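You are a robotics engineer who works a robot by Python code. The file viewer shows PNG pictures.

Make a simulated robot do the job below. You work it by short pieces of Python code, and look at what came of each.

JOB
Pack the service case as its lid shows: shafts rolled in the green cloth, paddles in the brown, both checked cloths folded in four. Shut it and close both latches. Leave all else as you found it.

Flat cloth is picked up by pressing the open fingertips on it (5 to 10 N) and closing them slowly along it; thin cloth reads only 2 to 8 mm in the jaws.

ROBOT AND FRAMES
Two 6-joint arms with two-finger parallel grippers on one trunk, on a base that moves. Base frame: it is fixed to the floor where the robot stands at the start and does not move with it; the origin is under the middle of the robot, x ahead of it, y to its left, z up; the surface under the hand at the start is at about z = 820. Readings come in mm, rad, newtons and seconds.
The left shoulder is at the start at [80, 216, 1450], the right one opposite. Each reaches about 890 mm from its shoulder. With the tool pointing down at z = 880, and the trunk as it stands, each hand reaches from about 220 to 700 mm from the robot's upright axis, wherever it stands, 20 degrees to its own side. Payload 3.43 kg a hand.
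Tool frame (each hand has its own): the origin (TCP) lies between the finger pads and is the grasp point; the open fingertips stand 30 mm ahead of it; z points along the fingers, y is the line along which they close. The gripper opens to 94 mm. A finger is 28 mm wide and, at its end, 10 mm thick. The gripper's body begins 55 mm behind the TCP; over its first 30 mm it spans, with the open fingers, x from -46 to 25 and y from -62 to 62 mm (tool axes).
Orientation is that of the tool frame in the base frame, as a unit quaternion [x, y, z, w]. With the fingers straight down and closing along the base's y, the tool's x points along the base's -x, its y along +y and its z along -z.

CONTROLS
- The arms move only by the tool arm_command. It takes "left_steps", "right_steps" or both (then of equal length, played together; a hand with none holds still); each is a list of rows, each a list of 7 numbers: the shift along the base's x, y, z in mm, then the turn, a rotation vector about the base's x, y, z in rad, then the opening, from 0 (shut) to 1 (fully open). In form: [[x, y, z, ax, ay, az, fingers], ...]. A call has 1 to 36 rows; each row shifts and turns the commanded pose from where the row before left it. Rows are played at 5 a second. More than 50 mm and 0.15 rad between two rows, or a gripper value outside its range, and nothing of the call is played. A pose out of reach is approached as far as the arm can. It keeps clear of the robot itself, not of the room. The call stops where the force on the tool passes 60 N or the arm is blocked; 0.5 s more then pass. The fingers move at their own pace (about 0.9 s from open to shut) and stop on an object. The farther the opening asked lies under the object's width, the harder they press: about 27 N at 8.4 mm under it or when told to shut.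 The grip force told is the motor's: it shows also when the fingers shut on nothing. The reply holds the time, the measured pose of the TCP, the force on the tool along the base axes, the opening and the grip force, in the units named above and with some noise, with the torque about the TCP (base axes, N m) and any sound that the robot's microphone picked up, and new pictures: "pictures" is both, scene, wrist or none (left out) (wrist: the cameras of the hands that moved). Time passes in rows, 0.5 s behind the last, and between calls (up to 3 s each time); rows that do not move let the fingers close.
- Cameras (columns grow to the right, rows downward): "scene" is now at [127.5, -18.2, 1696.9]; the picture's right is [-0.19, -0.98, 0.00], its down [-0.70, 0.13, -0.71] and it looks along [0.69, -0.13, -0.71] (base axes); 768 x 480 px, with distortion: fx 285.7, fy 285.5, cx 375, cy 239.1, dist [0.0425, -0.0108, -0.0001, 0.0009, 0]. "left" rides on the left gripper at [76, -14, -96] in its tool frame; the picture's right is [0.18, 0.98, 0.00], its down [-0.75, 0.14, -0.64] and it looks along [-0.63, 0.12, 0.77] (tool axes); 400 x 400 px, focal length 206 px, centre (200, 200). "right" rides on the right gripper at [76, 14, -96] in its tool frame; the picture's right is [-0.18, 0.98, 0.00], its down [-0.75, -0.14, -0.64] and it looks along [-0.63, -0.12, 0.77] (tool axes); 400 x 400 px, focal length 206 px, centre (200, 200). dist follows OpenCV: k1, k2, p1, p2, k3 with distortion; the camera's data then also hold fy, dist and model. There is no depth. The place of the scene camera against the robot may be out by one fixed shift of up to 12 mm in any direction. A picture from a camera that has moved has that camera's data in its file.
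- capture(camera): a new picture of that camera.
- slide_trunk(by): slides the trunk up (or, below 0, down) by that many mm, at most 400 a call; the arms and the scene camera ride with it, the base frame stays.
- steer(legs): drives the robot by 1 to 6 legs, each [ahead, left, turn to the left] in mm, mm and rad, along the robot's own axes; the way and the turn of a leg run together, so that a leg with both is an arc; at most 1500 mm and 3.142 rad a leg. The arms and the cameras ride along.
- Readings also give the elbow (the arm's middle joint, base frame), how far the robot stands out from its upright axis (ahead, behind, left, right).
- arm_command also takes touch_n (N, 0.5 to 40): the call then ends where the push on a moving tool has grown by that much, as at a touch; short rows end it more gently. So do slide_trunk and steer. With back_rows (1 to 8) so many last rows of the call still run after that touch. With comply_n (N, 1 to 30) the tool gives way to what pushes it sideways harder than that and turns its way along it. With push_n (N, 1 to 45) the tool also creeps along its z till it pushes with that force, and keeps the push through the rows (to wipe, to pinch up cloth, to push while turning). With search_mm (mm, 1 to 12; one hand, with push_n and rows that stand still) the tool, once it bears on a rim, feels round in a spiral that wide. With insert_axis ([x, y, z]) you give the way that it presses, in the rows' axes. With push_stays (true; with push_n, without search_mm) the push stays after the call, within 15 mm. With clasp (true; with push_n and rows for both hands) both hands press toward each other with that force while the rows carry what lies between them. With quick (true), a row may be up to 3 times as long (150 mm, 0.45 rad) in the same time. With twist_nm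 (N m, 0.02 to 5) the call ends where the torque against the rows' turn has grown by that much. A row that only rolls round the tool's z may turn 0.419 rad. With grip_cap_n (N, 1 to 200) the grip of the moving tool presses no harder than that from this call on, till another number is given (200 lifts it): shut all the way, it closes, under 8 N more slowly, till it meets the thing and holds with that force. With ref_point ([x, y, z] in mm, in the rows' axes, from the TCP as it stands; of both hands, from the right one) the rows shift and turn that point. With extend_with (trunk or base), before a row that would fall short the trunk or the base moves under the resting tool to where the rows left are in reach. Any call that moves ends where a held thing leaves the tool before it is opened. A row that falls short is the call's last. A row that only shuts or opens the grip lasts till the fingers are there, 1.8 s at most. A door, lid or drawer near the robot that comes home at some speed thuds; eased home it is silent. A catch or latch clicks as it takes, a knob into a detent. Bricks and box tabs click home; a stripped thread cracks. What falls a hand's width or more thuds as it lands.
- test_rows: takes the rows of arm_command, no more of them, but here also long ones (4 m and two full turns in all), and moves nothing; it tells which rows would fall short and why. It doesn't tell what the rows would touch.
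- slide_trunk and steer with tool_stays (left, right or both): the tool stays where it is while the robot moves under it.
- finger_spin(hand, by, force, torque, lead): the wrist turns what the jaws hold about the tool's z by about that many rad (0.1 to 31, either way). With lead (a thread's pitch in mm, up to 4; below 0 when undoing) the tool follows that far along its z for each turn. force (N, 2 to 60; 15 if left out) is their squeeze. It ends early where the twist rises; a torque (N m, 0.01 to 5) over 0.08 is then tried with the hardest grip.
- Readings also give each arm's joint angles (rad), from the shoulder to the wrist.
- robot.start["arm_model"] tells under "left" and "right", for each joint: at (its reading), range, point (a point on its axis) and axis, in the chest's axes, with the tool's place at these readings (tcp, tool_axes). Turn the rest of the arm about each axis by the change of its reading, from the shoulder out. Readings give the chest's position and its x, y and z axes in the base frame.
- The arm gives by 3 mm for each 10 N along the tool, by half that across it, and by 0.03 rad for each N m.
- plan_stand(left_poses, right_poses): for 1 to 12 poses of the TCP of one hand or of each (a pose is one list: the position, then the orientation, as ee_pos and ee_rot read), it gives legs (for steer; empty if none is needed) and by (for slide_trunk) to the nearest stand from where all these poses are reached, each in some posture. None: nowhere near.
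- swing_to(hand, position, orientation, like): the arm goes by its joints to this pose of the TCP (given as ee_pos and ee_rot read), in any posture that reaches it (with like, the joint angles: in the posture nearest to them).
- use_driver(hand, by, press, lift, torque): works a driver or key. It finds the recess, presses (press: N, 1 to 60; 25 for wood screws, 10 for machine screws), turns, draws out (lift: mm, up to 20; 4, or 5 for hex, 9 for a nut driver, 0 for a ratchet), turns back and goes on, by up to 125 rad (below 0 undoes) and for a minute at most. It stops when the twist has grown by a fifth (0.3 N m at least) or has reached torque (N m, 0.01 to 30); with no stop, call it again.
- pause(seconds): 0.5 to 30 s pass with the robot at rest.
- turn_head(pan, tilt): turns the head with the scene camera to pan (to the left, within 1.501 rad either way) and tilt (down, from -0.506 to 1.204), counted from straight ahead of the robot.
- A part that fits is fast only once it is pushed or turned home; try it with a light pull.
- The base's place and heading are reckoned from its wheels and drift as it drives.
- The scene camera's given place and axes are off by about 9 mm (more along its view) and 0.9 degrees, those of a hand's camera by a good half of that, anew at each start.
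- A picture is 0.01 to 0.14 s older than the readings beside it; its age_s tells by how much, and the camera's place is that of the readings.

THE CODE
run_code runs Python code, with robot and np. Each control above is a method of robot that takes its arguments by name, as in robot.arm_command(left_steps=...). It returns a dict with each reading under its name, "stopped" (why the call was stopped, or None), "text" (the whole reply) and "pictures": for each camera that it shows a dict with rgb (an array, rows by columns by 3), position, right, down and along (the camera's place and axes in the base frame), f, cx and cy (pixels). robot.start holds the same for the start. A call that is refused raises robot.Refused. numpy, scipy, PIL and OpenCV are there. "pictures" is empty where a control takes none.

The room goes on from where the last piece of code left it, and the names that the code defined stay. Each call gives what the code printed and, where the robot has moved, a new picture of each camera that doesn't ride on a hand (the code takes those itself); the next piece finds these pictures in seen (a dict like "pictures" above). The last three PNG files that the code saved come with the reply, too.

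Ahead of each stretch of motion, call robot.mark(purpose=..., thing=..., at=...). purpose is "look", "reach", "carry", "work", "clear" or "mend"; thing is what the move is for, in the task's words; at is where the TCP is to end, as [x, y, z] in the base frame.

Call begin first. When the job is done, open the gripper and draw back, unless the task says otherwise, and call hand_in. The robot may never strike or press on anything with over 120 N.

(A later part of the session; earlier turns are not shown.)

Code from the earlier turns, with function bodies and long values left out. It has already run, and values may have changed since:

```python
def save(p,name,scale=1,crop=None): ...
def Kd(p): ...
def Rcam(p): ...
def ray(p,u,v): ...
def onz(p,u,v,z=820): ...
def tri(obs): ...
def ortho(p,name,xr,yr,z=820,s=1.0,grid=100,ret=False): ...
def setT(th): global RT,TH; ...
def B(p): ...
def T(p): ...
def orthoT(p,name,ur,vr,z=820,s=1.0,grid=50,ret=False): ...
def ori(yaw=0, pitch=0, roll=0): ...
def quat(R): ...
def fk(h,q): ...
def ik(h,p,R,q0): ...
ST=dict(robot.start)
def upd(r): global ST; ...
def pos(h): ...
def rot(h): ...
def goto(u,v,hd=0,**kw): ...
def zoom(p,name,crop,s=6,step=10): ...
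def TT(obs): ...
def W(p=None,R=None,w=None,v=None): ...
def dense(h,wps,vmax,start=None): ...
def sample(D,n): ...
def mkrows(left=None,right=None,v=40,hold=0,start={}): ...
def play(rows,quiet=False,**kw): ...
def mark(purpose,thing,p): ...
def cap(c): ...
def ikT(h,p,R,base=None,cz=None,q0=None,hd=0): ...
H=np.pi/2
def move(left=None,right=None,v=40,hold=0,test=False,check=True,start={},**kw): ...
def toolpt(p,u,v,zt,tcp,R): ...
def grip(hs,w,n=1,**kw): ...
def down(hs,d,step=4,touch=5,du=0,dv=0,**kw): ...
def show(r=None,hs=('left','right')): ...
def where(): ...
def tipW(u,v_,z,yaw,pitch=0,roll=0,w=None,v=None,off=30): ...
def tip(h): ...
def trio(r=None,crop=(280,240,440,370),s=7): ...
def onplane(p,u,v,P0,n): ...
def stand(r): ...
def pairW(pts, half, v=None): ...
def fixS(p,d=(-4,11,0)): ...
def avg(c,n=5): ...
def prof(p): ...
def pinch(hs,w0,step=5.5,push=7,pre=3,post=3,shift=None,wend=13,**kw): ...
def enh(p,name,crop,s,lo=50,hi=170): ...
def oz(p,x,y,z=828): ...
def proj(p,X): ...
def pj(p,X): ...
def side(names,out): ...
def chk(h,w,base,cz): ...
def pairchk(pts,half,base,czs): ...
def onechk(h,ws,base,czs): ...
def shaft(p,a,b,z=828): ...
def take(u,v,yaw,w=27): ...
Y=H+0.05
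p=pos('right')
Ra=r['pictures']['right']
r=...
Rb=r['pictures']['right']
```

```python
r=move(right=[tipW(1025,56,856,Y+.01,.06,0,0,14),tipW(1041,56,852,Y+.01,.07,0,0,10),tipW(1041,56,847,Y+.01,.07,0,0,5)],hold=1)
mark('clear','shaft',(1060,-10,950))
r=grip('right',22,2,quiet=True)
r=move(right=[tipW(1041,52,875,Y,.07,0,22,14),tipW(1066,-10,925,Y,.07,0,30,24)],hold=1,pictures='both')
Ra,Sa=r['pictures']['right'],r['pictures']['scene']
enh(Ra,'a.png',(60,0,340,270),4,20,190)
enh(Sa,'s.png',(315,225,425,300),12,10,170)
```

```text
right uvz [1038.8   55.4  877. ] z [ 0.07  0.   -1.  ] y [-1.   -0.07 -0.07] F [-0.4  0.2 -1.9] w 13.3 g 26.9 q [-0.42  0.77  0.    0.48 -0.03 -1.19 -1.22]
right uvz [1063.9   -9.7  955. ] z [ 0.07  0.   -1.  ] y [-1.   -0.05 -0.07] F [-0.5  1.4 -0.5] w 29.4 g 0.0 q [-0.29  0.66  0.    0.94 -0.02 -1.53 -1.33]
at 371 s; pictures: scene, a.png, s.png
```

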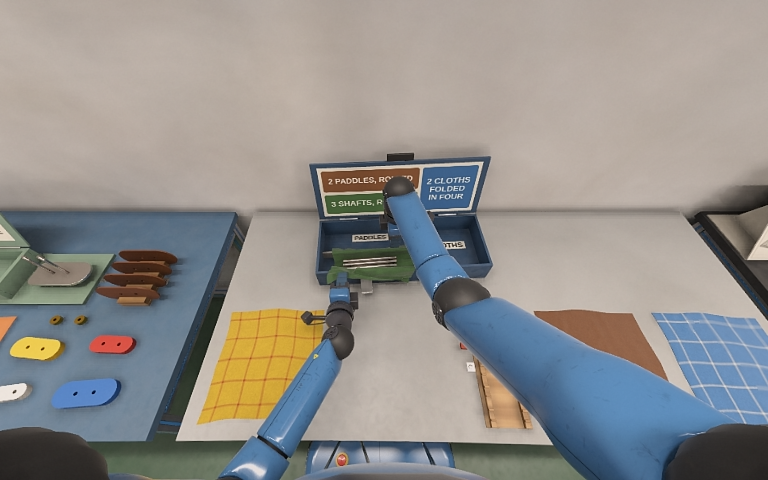

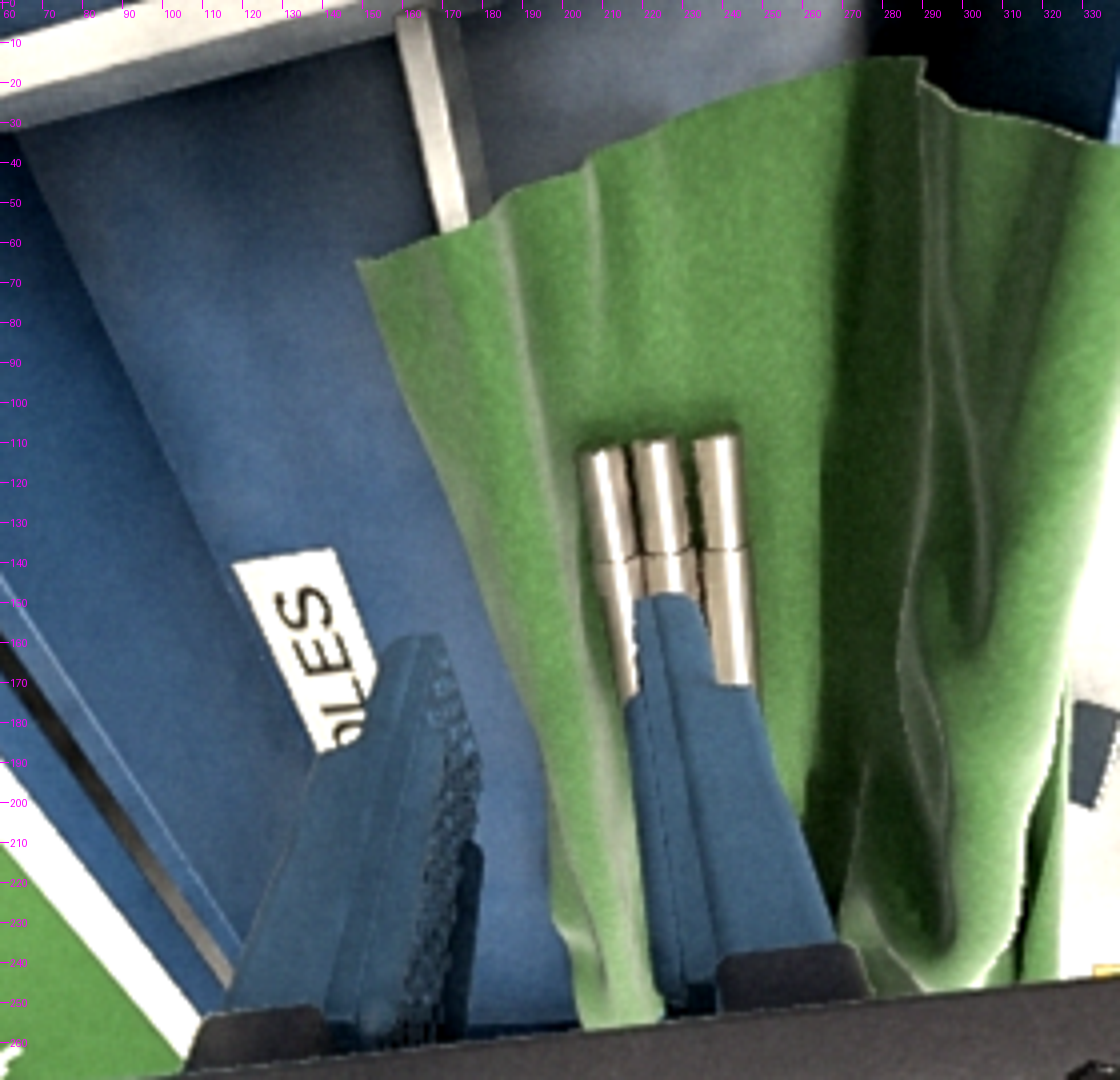

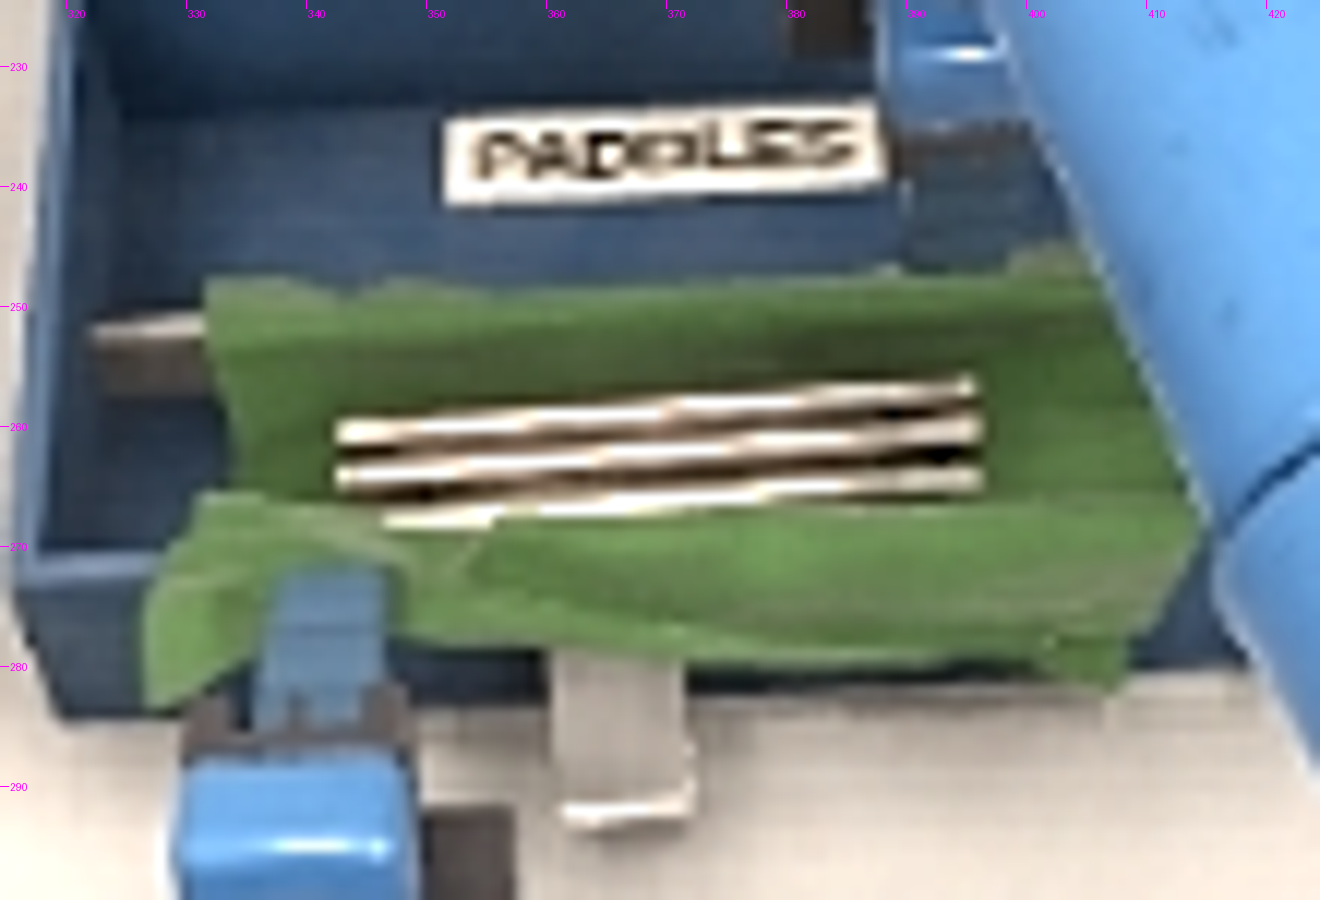

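```python
Ra=avg('right')
print(Ra['position'], T(Ra['position']))
for q in [(149,65),(163,110),(178,140),(189,170),(196,200),(198,228),(203,240),(204,256)]: print(q,oz(Ra,*q,864),oz(Ra,*q,850))
print('div top',oz(Ra,173,56,861),oz(Ra,163,5,861))
for q in [(184,50),(195,110),(205,170),(214,210)]: print('ridge',q,oz(Ra,*q,864))
print('shafts',oz(Ra,210,112,838),oz(Ra,223,110,838),oz(Ra,239,108,838))
orthoT(Ra,'a.png',(950,1150),(-110,240),z=864,s=4,grid=20)
```

```text
[1025.4  228.4 1050.5] [1046.92710194  -86.92159245 1050.5       ]
(149, 65) [1102.9  -69.7  864. ] [1107.1  -68.4  850. ]
(163, 110) [1100.5  -35.6  864. ] [1104.5  -31.8  850. ]
(178, 140) [1092.9   -6.8  864. ] [ 1.0964e+03 -7.0000e-01  8.5000e+02]
(189, 170) [1088.1   27.8  864. ] [1091.2   36.4  850. ]
(196, 200) [1086.9   70.4  864. ] [1089.9   82.2  850. ]
(198, 228) [1091.7  120.3  864. ] [1095.   135.9  850. ]
(203, 240) [1088.1  146.3  864. ] [1091.2  163.9  850. ]
(204, 256) [1091.6  185.8  864. ] [1095.   206.2  850. ]
div top [1083.5  -72.7  861. ] [1083.9 -101.4  861. ]
ridge (184, 50) [1073.9  -75.4  864. ]
ridge (195, 110) [1072.3  -32.4  864. ]
ridge (205, 170) [1071.    29.4  864. ]
ridge (214, 210) [1066.9   88.3  864. ]
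shafts [1061.2  -21.1  838. ] [1048.3  -21.6  838. ] [1032.7  -21.6  838. ]
at 371 s; pictures: a.png
```

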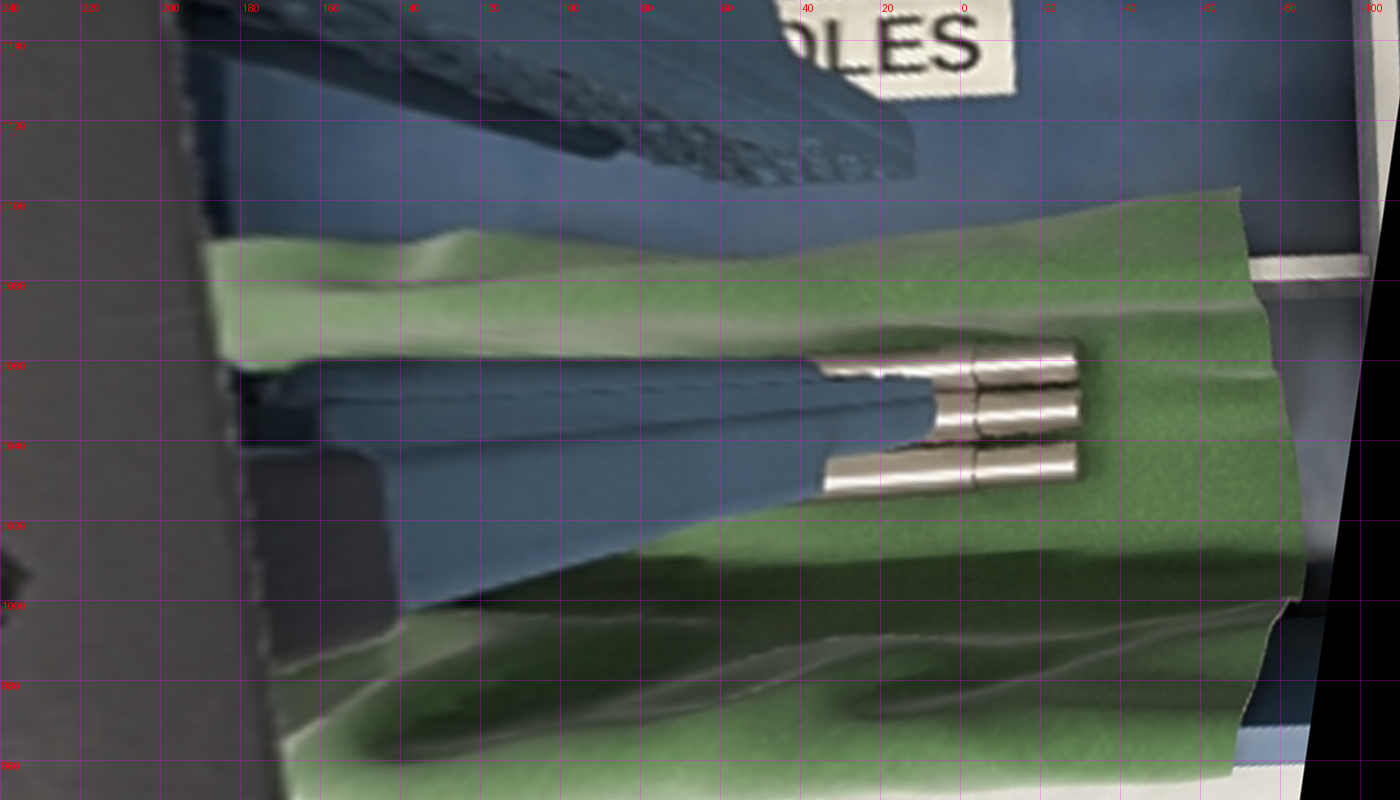

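```python
onechk('right',[tipW(1064,-10,925,Y,.07),tipW(1082,67,885,Y,0),tipW(1082,67,848,Y,0),tipW(1073,67,848,Y,0),tipW(1003,67,852,Y,.05),tipW(1003,20,925,Y,.1)],(426,46),[1400,1380,1360,1340])
onechk('left',[tipW(956,147,910,-H+.05,1.2),tipW(985,147,1000,-H+.05,.5),tipW(1055,150,850,-H+.05,0.05)],(426,46),[1400,1380,1360,1340])
for q in [(173,56),(163,5)]: print(oz(Ra,*q,861))
print(oz(Ra,169,57,861),oz(Ra,177,55,861))
```

```text
right 1400   0.0(0.64,1.13,-1.71)|  0.0(1.00,0.31,-1.32)| 11.3(0.99,0.22,-1.17)|  5.8(0.99,0.22,-1.19)|  0.0(0.55,1.06,-1.57)|  0.0(0.47,1.42,-1.80)
right 1380   0.0(0.65,1.18,-1.76)|  0.0(0.92,0.54,-1.46)|  4.7(1.02,0.22,-1.22)|  0.0(0.96,0.33,-1.30)|  0.0(0.55,1.13,-1.63)|  0.0(0.48,1.46,-1.85)
right 1360   0.0(0.66,1.22,-1.82)|  0.0(0.90,0.65,-1.55)|  0.0(0.98,0.37,-1.35)|  0.0(0.89,0.55,-1.44)|  0.0(0.55,1.19,-1.69)|  0.0(0.50,1.50,-1.91)
right 1340   0.0(0.67,1.26,-1.87)|  0.0(0.89,0.74,-1.63)|  0.0(0.92,0.56,-1.48)|  0.0(0.86,0.67,-1.53)|  0.0(0.55,1.24,-1.75)|  0.0(0.52,1.53,-1.96)
left 1400   0.0(-0.26,1.81,-0.56)|  0.0(0.19,2.00,-1.71)|  0.0(0.59,0.99,-1.53)
left 1380   0.0(-0.27,1.87,-0.61)|  0.0(0.22,2.04,-1.77)|  0.0(0.58,1.07,-1.60)
left 1360   0.0(-0.27,1.94,-0.65)|  0.0(0.25,2.07,-1.83)|  0.0(0.58,1.13,-1.66)
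left 1340   0.0(-0.27,2.00,-0.70)|  0.0(0.29,2.09,-1.89)|  0.0(0.58,1.19,-1.72)
[1083.5  -72.7  861. ]
[1083.9 -101.4  861. ]
[1086.7  -72.4  861. ] [1080.3  -72.9  861. ]
at 371 s; pictures: none, as the robot has not moved
```

```python
mark('reach','green cloth',(1073,67,878))
r=upd(robot.slide_trunk(by=-95,tool_stays='both')); show(r); where()
r=move(right=[tipW(1078,50,905,Y,0.03,0,40,22),tipW(1081,67,878,Y,0,0,40,14),tipW(1081,67,862,Y,0,0,40,8)],quiet=True)
r=down('right',14,step=4,touch=6)
p=pos('right')
r=move(right=[W((1077,67,p[2]),ori(Y),28,4),W((1073,67,p[2]),ori(Y),17,4)],hold=2,pictures='wrist')
Ra=r['pictures']['right']; enh(Ra,'a.png',(60,0,340,270),4,20,190)
```

```text
left uvz [927.5 146.  921.9] z [ 0.93  0.04 -0.36] y [0.36 0.01 0.93] F [-4.5 -7.9  0. ] w 2.1 g 3.6 q [-0.48 -0.26  0.    1.94 -0.8  -0.7  -0.7 ]
right uvz [1064.1  -10.2  955.7] z [ 0.07  0.   -1.  ] y [-1.   -0.05 -0.07] F [-1.4 -0.1 -1.6] w 29.4 g 0.0 q [-0.29  0.68  0.    1.2  -0.02 -1.81 -1.33]
base [426.  46.] 0.0 chest z 1356.7 t 373.3
right uvz [1080.4   66.7  877.2] z [-0.  0. -1.] y [-1.   -0.05  0.  ] F [ 0.4 -1.1 -1.8] w 40.2 g 0.1 q [-0.4   0.99  0.    0.36  0.   -1.35 -1.23]
right uvz [1072.9   66.8  877.8] z [-0.  0. -1.] y [-1.   -0.06  0.  ] F [ 0.9  0.7 -1.9] w 17.5 g 0.1 q [-0.4   0.91  0.    0.53  0.   -1.44 -1.23]
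at 378 s; pictures: scene, a.png
```

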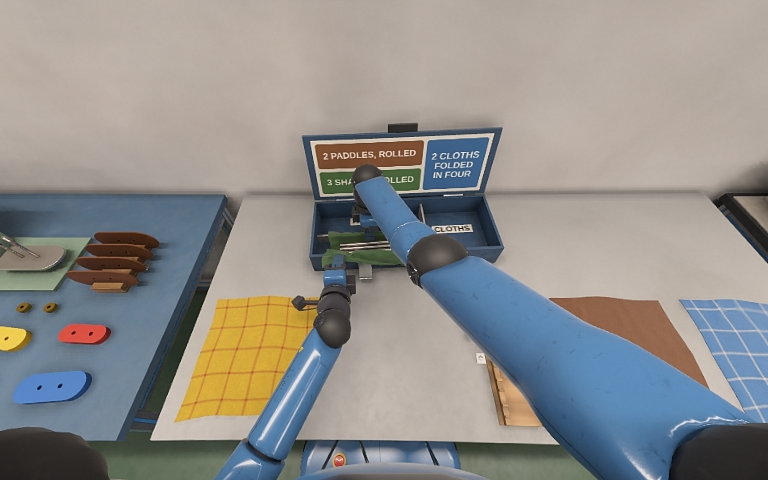

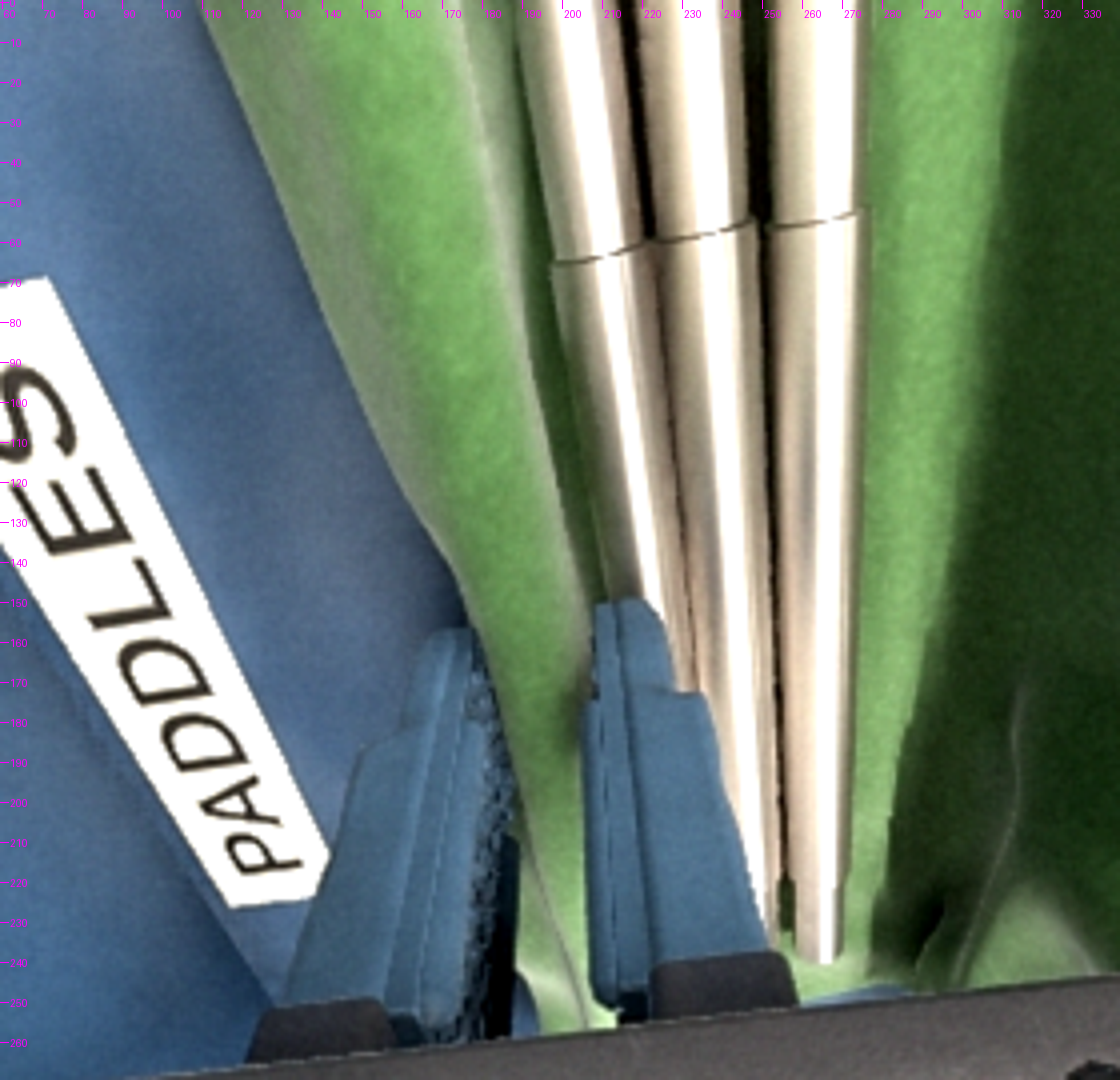

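```python
mark('work','green cloth',(1003,67,882))
r=grip('right',0,5,grip_cap_n=5,comply_n=4)
p=pos('right')
r=play({'right_steps':[[0,0,3.5,0,0,0,0]]*6+[[0,0,0,0,0,0,0]]*3},touch_n=15,pictures='both')
Ra,Sa=r['pictures']['right'],r['pictures']['scene']; enh(Ra,'a.png',(60,0,340,270),4,20,190)
enh(Sa,'s.png',(305,205,425,285),11,10,170)
```

```text
right uvz [1074.9   67.   877.2] z [ 0.  0. -1.] y [-1.   -0.05 -0.  ] F [ 3.5 -1.2  0.7] w 8.0 g 14.4 q [-0.4   0.92  0.    0.51  0.   -1.42 -1.22]
right uvz [1073.7   67.1  898.2] z [ 0.  0. -1.] y [-1.   -0.06 -0.  ] F [-1.7 -1.8 -0.4] w 7.7 g 12.6 q [-0.4   0.88  0.    0.65  0.   -1.53 -1.23]
at 382 s; pictures: scene, a.png, s.png
```

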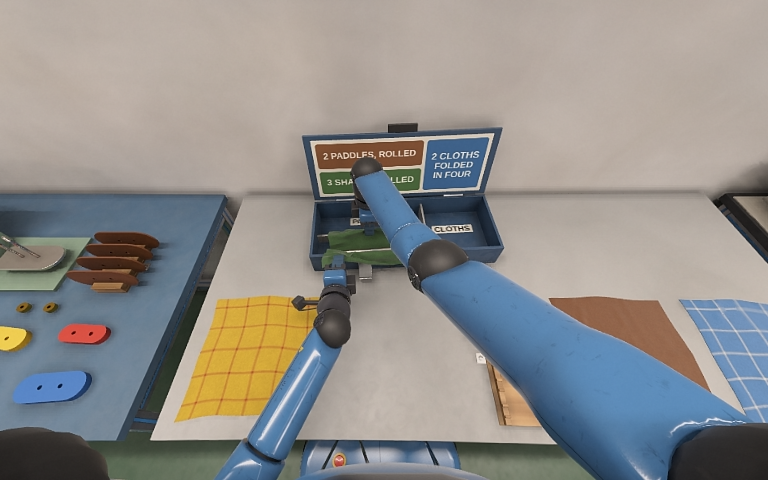

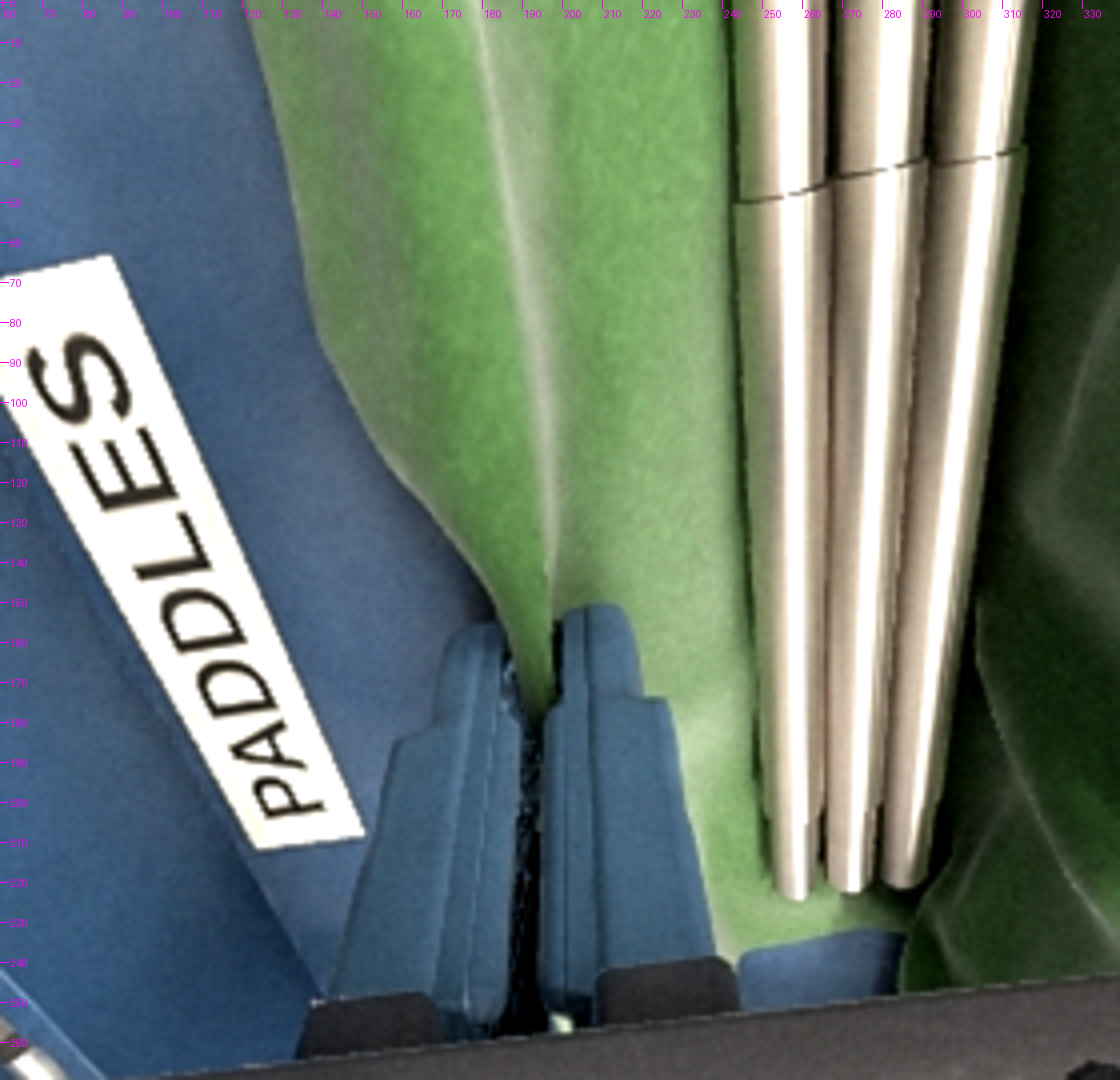

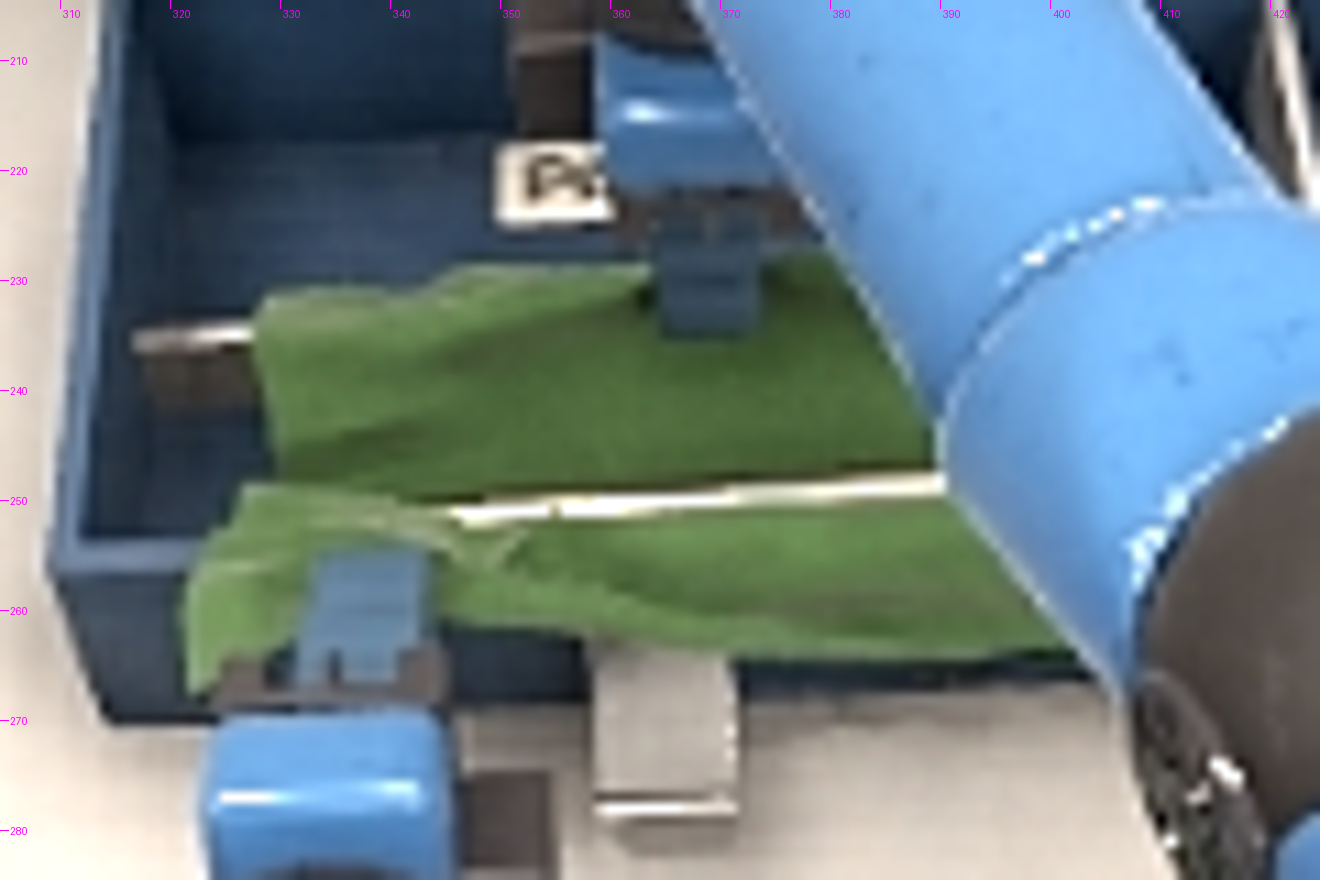

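```python
for a,b in [((255,48),(258,222)),((278,42),(272,220)),((304,38),(285,219))]: print(shaft(Ra,a,b,838))
r=play({'right_steps':[list(map(float,B([-3,0,2])))+[0,0,0,0],list(map(float,B([-5,0,1])))+[0,0,0,0],list(map(float,B([-6,0,0])))+[0,0,0,0]]},touch_n=10,grip_cap_n=200)
if not r['stopped']:
    r=move(right=[tipW(1035,67,872,Y,0.04,0,0,10),tipW(1012,67,862,Y,0.04,0,0,10)],hold=2,pictures='both')
    Ra,Sa=r['pictures']['right'],r['pictures']['scene']; enh(Ra,'a.png',(40,0,320,270),4,20,190)
    enh(Sa,'s.png',(305,205,425,285),11,10,170)
```

```text
(array([1032. ,    4.1,  838. ]), array([1022.2,  160.5,  838. ]), array([1027.1,   82.3,  838. ]), 0.063, 156.7)
(array([1018.3,    2.9,  838. ]), array([1007.3,  159.3,  838. ]), array([1012.8,   81.1,  838. ]), 0.07, 156.8)
(array([1003.1,    3. ,  838. ]), array([993.4, 159.5, 838. ]), array([998.2,  81.2, 838. ]), 0.062, 156.8)
right uvz [1059.3   67.   901.3] z [ 0.  0. -1.] y [-1.   -0.06 -0.  ] F [ 0.6  1.  -1.2] w 7.7 g 13.0 q [-0.41  0.8   0.    0.81  0.   -1.61 -1.22]
right uvz [1011.2   67.4  892. ] z [ 0.03  0.   -1.  ] y [-1.   -0.05 -0.03] F [ 0.8  0.1 -0.5] w 7.7 g 13.2 q [-0.45  0.61  0.    1.14 -0.01 -1.72 -1.18]
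at 385 s; pictures: scene, a.png, s.png
```

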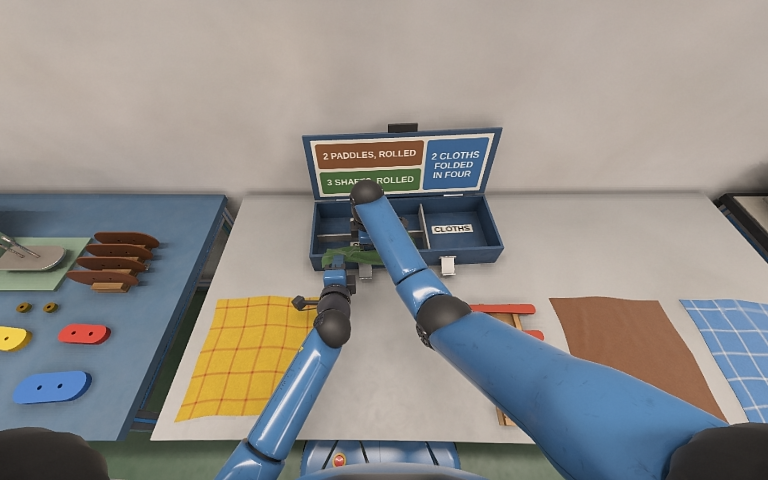

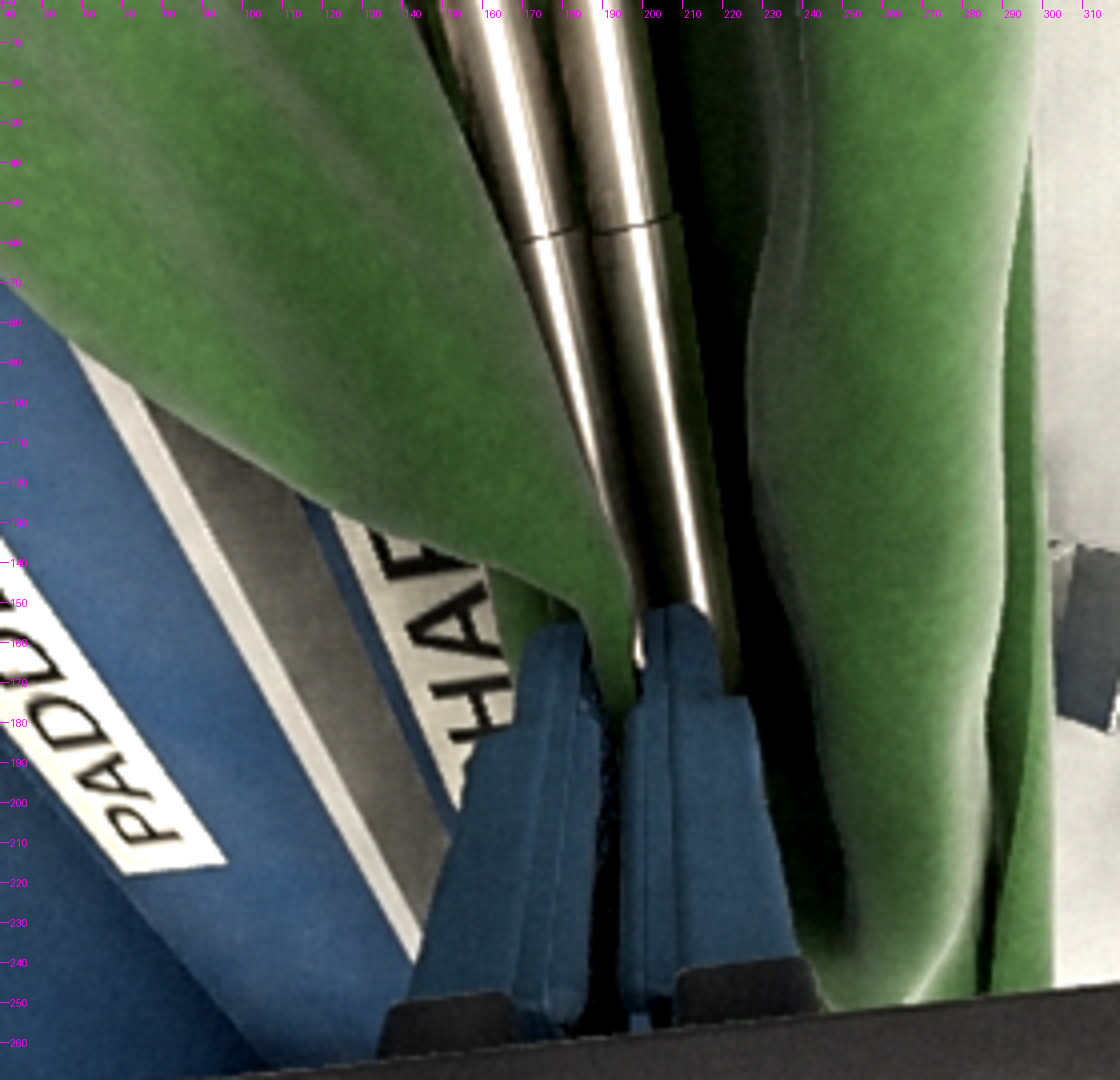

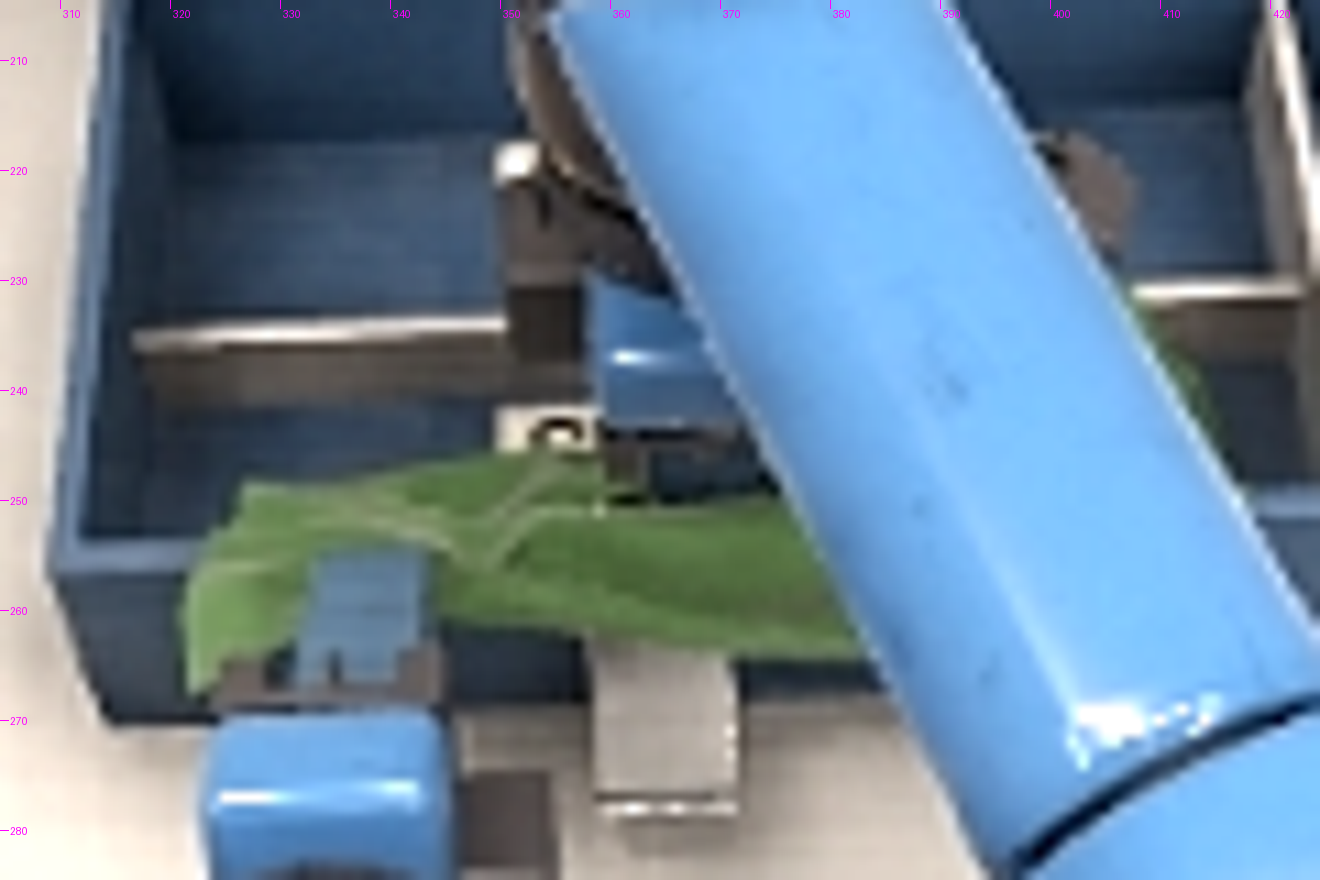

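```python
r=move(right=[tipW(1001,67,851,Y,-0.08,0,0,8)],hold=1,touch_n=8)
r=grip('right',18,2,quiet=True)
r=move(right=[tipW(1006,66,880,Y,-0.05,0,18,12),tipW(1040,20,915,Y,0.0,0,10,22),tipW(1070,-25,915,Y,0.0,0,0,22)],hold=1,pictures='both')
Ra,Sa=r['pictures']['right'],r['pictures']['scene']; enh(Ra,'a.png',(100,0,380,270),4,20,190)
enh(Sa,'s.png',(305,205,425,285),11,10,170)
```

```text
right uvz [1003.5   66.9  880.8] z [-0.07 -0.01 -1.  ] y [-1.   -0.05  0.07] F [-1.4  1.9  0. ] w 7.7 g 12.8 q [-0.44  0.65  0.    1.02  0.03 -1.74 -1.18]
right uvz [1069.4  -25.2  945.8] z [-0.  0. -1.] y [-1.   -0.05  0.  ] F [-0.2  2.  -0.1] w 0.0 g 21.2 q [-0.26  0.73  0.    1.09  0.   -1.82 -1.36]
at 389 s; pictures: scene, a.png, s.png
```

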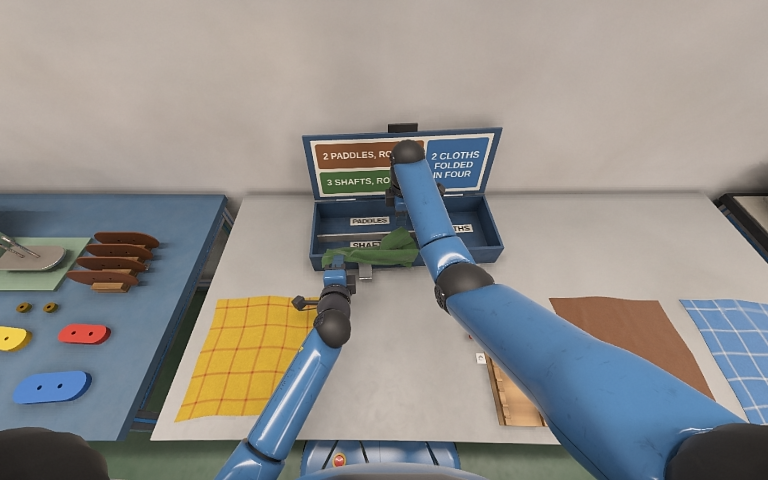

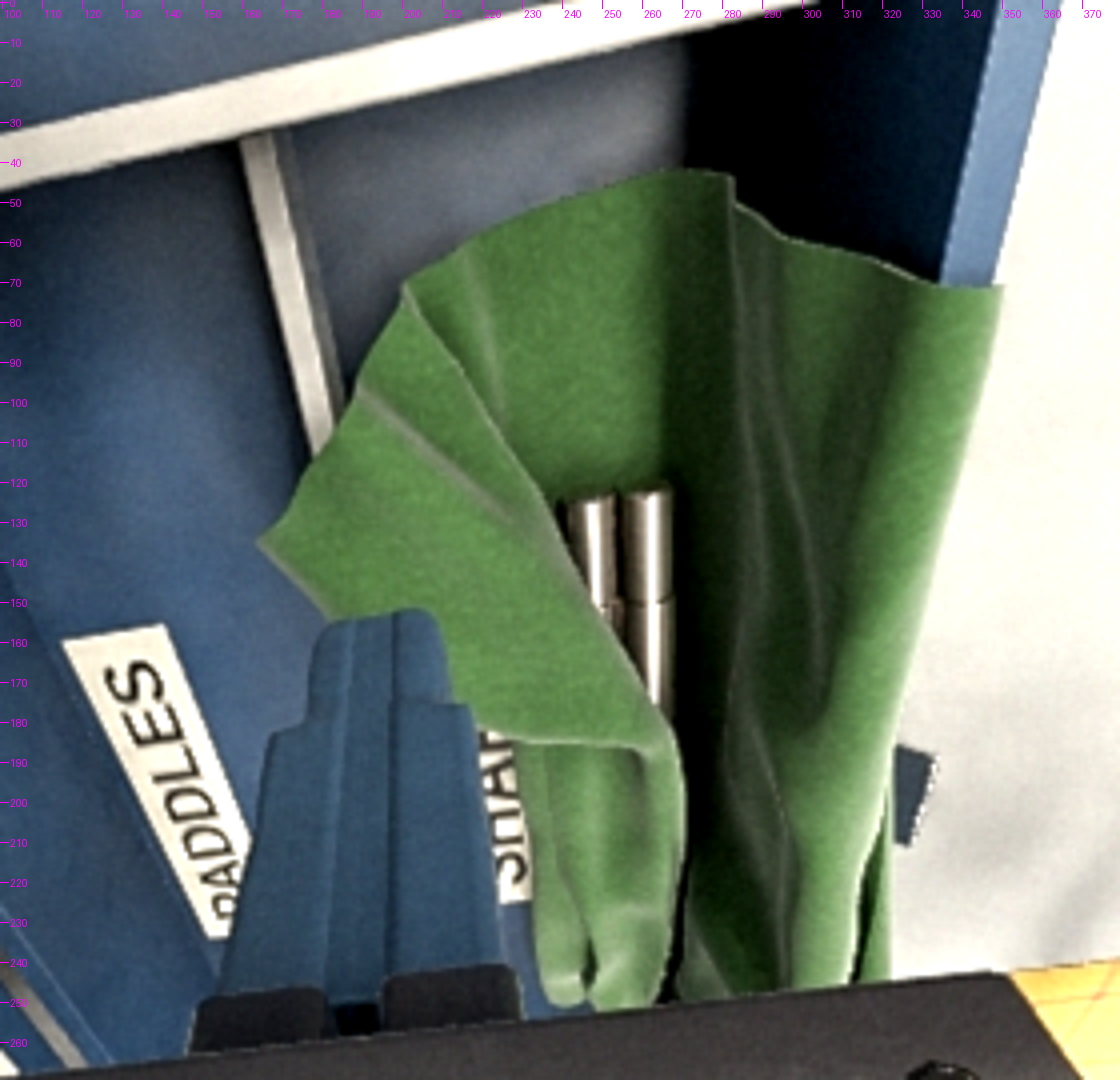

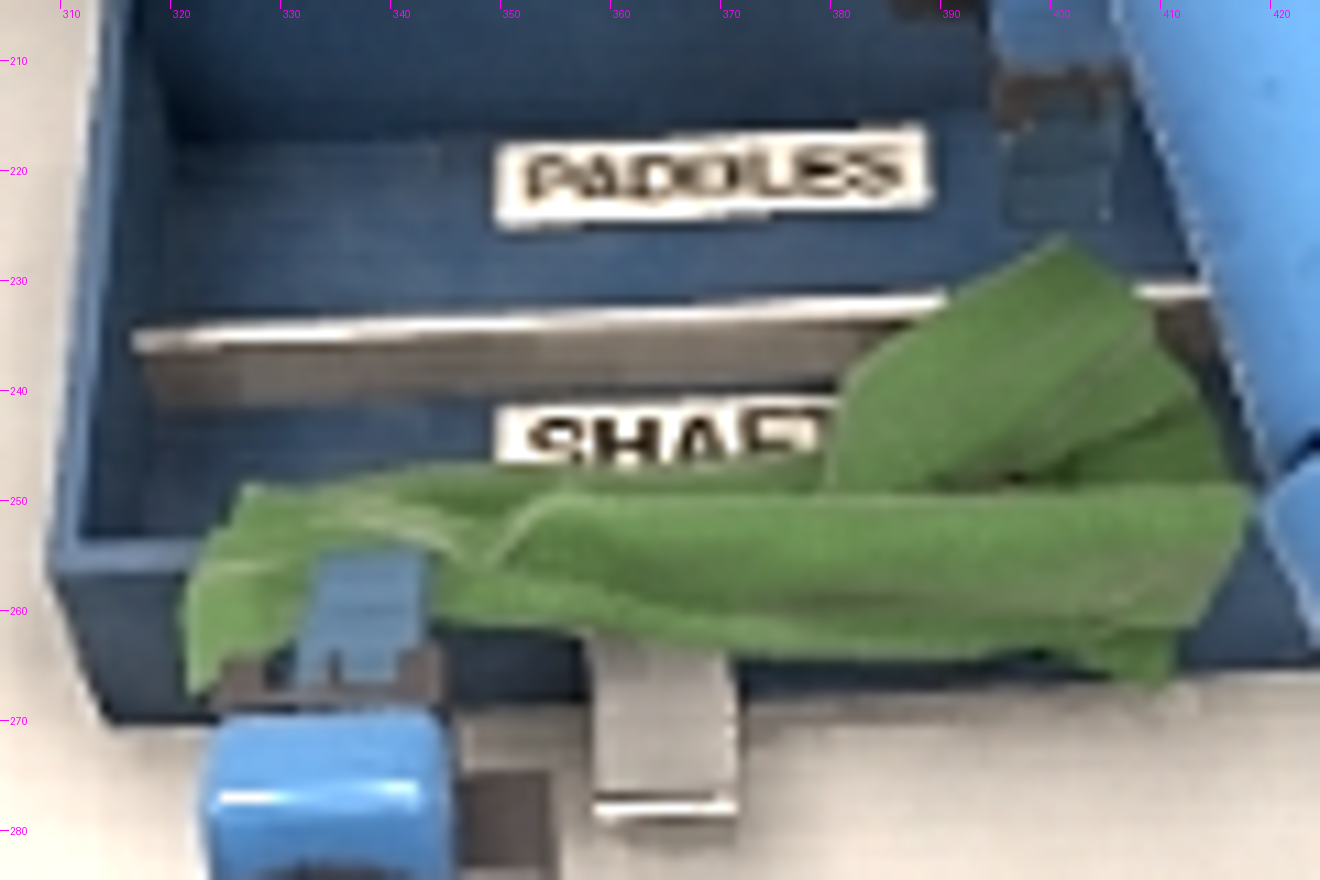

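```python
mark('reach','green cloth',(1015,150,945))
r=grip('left',26,2,quiet=True,grip_cap_n=200)
YL=-H+0.05
r=move(left=[tipW(934,146,918,YL,1.15,0,26,14),tipW(950,147,950,YL,0.6,0,28,25),tipW(1020,150,925,YL,0.05,0,30,25)],hold=1,pictures='both')
La=avg('left'); Ra=avg('right'); Sa=avg('scene')
enh(La,'b.png',(60,0,340,270),4,20,160); enh(Ra,'a.png',(100,0,380,270),4,20,190)
enh(Sa,'s.png',(305,205,425,285),11,10,170)
```

```text
left uvz [1018.2  149.8  955.3] z [ 0.05 -0.   -1.  ] y [1.   0.05 0.05] F [-0.4 -3.5 -1. ] w 29.0 g 0.0 q [-0.21  0.52  0.    1.49 -0.01 -1.96 -1.31]
at 393 s; pictures: scene, b.png, a.png, s.png
```

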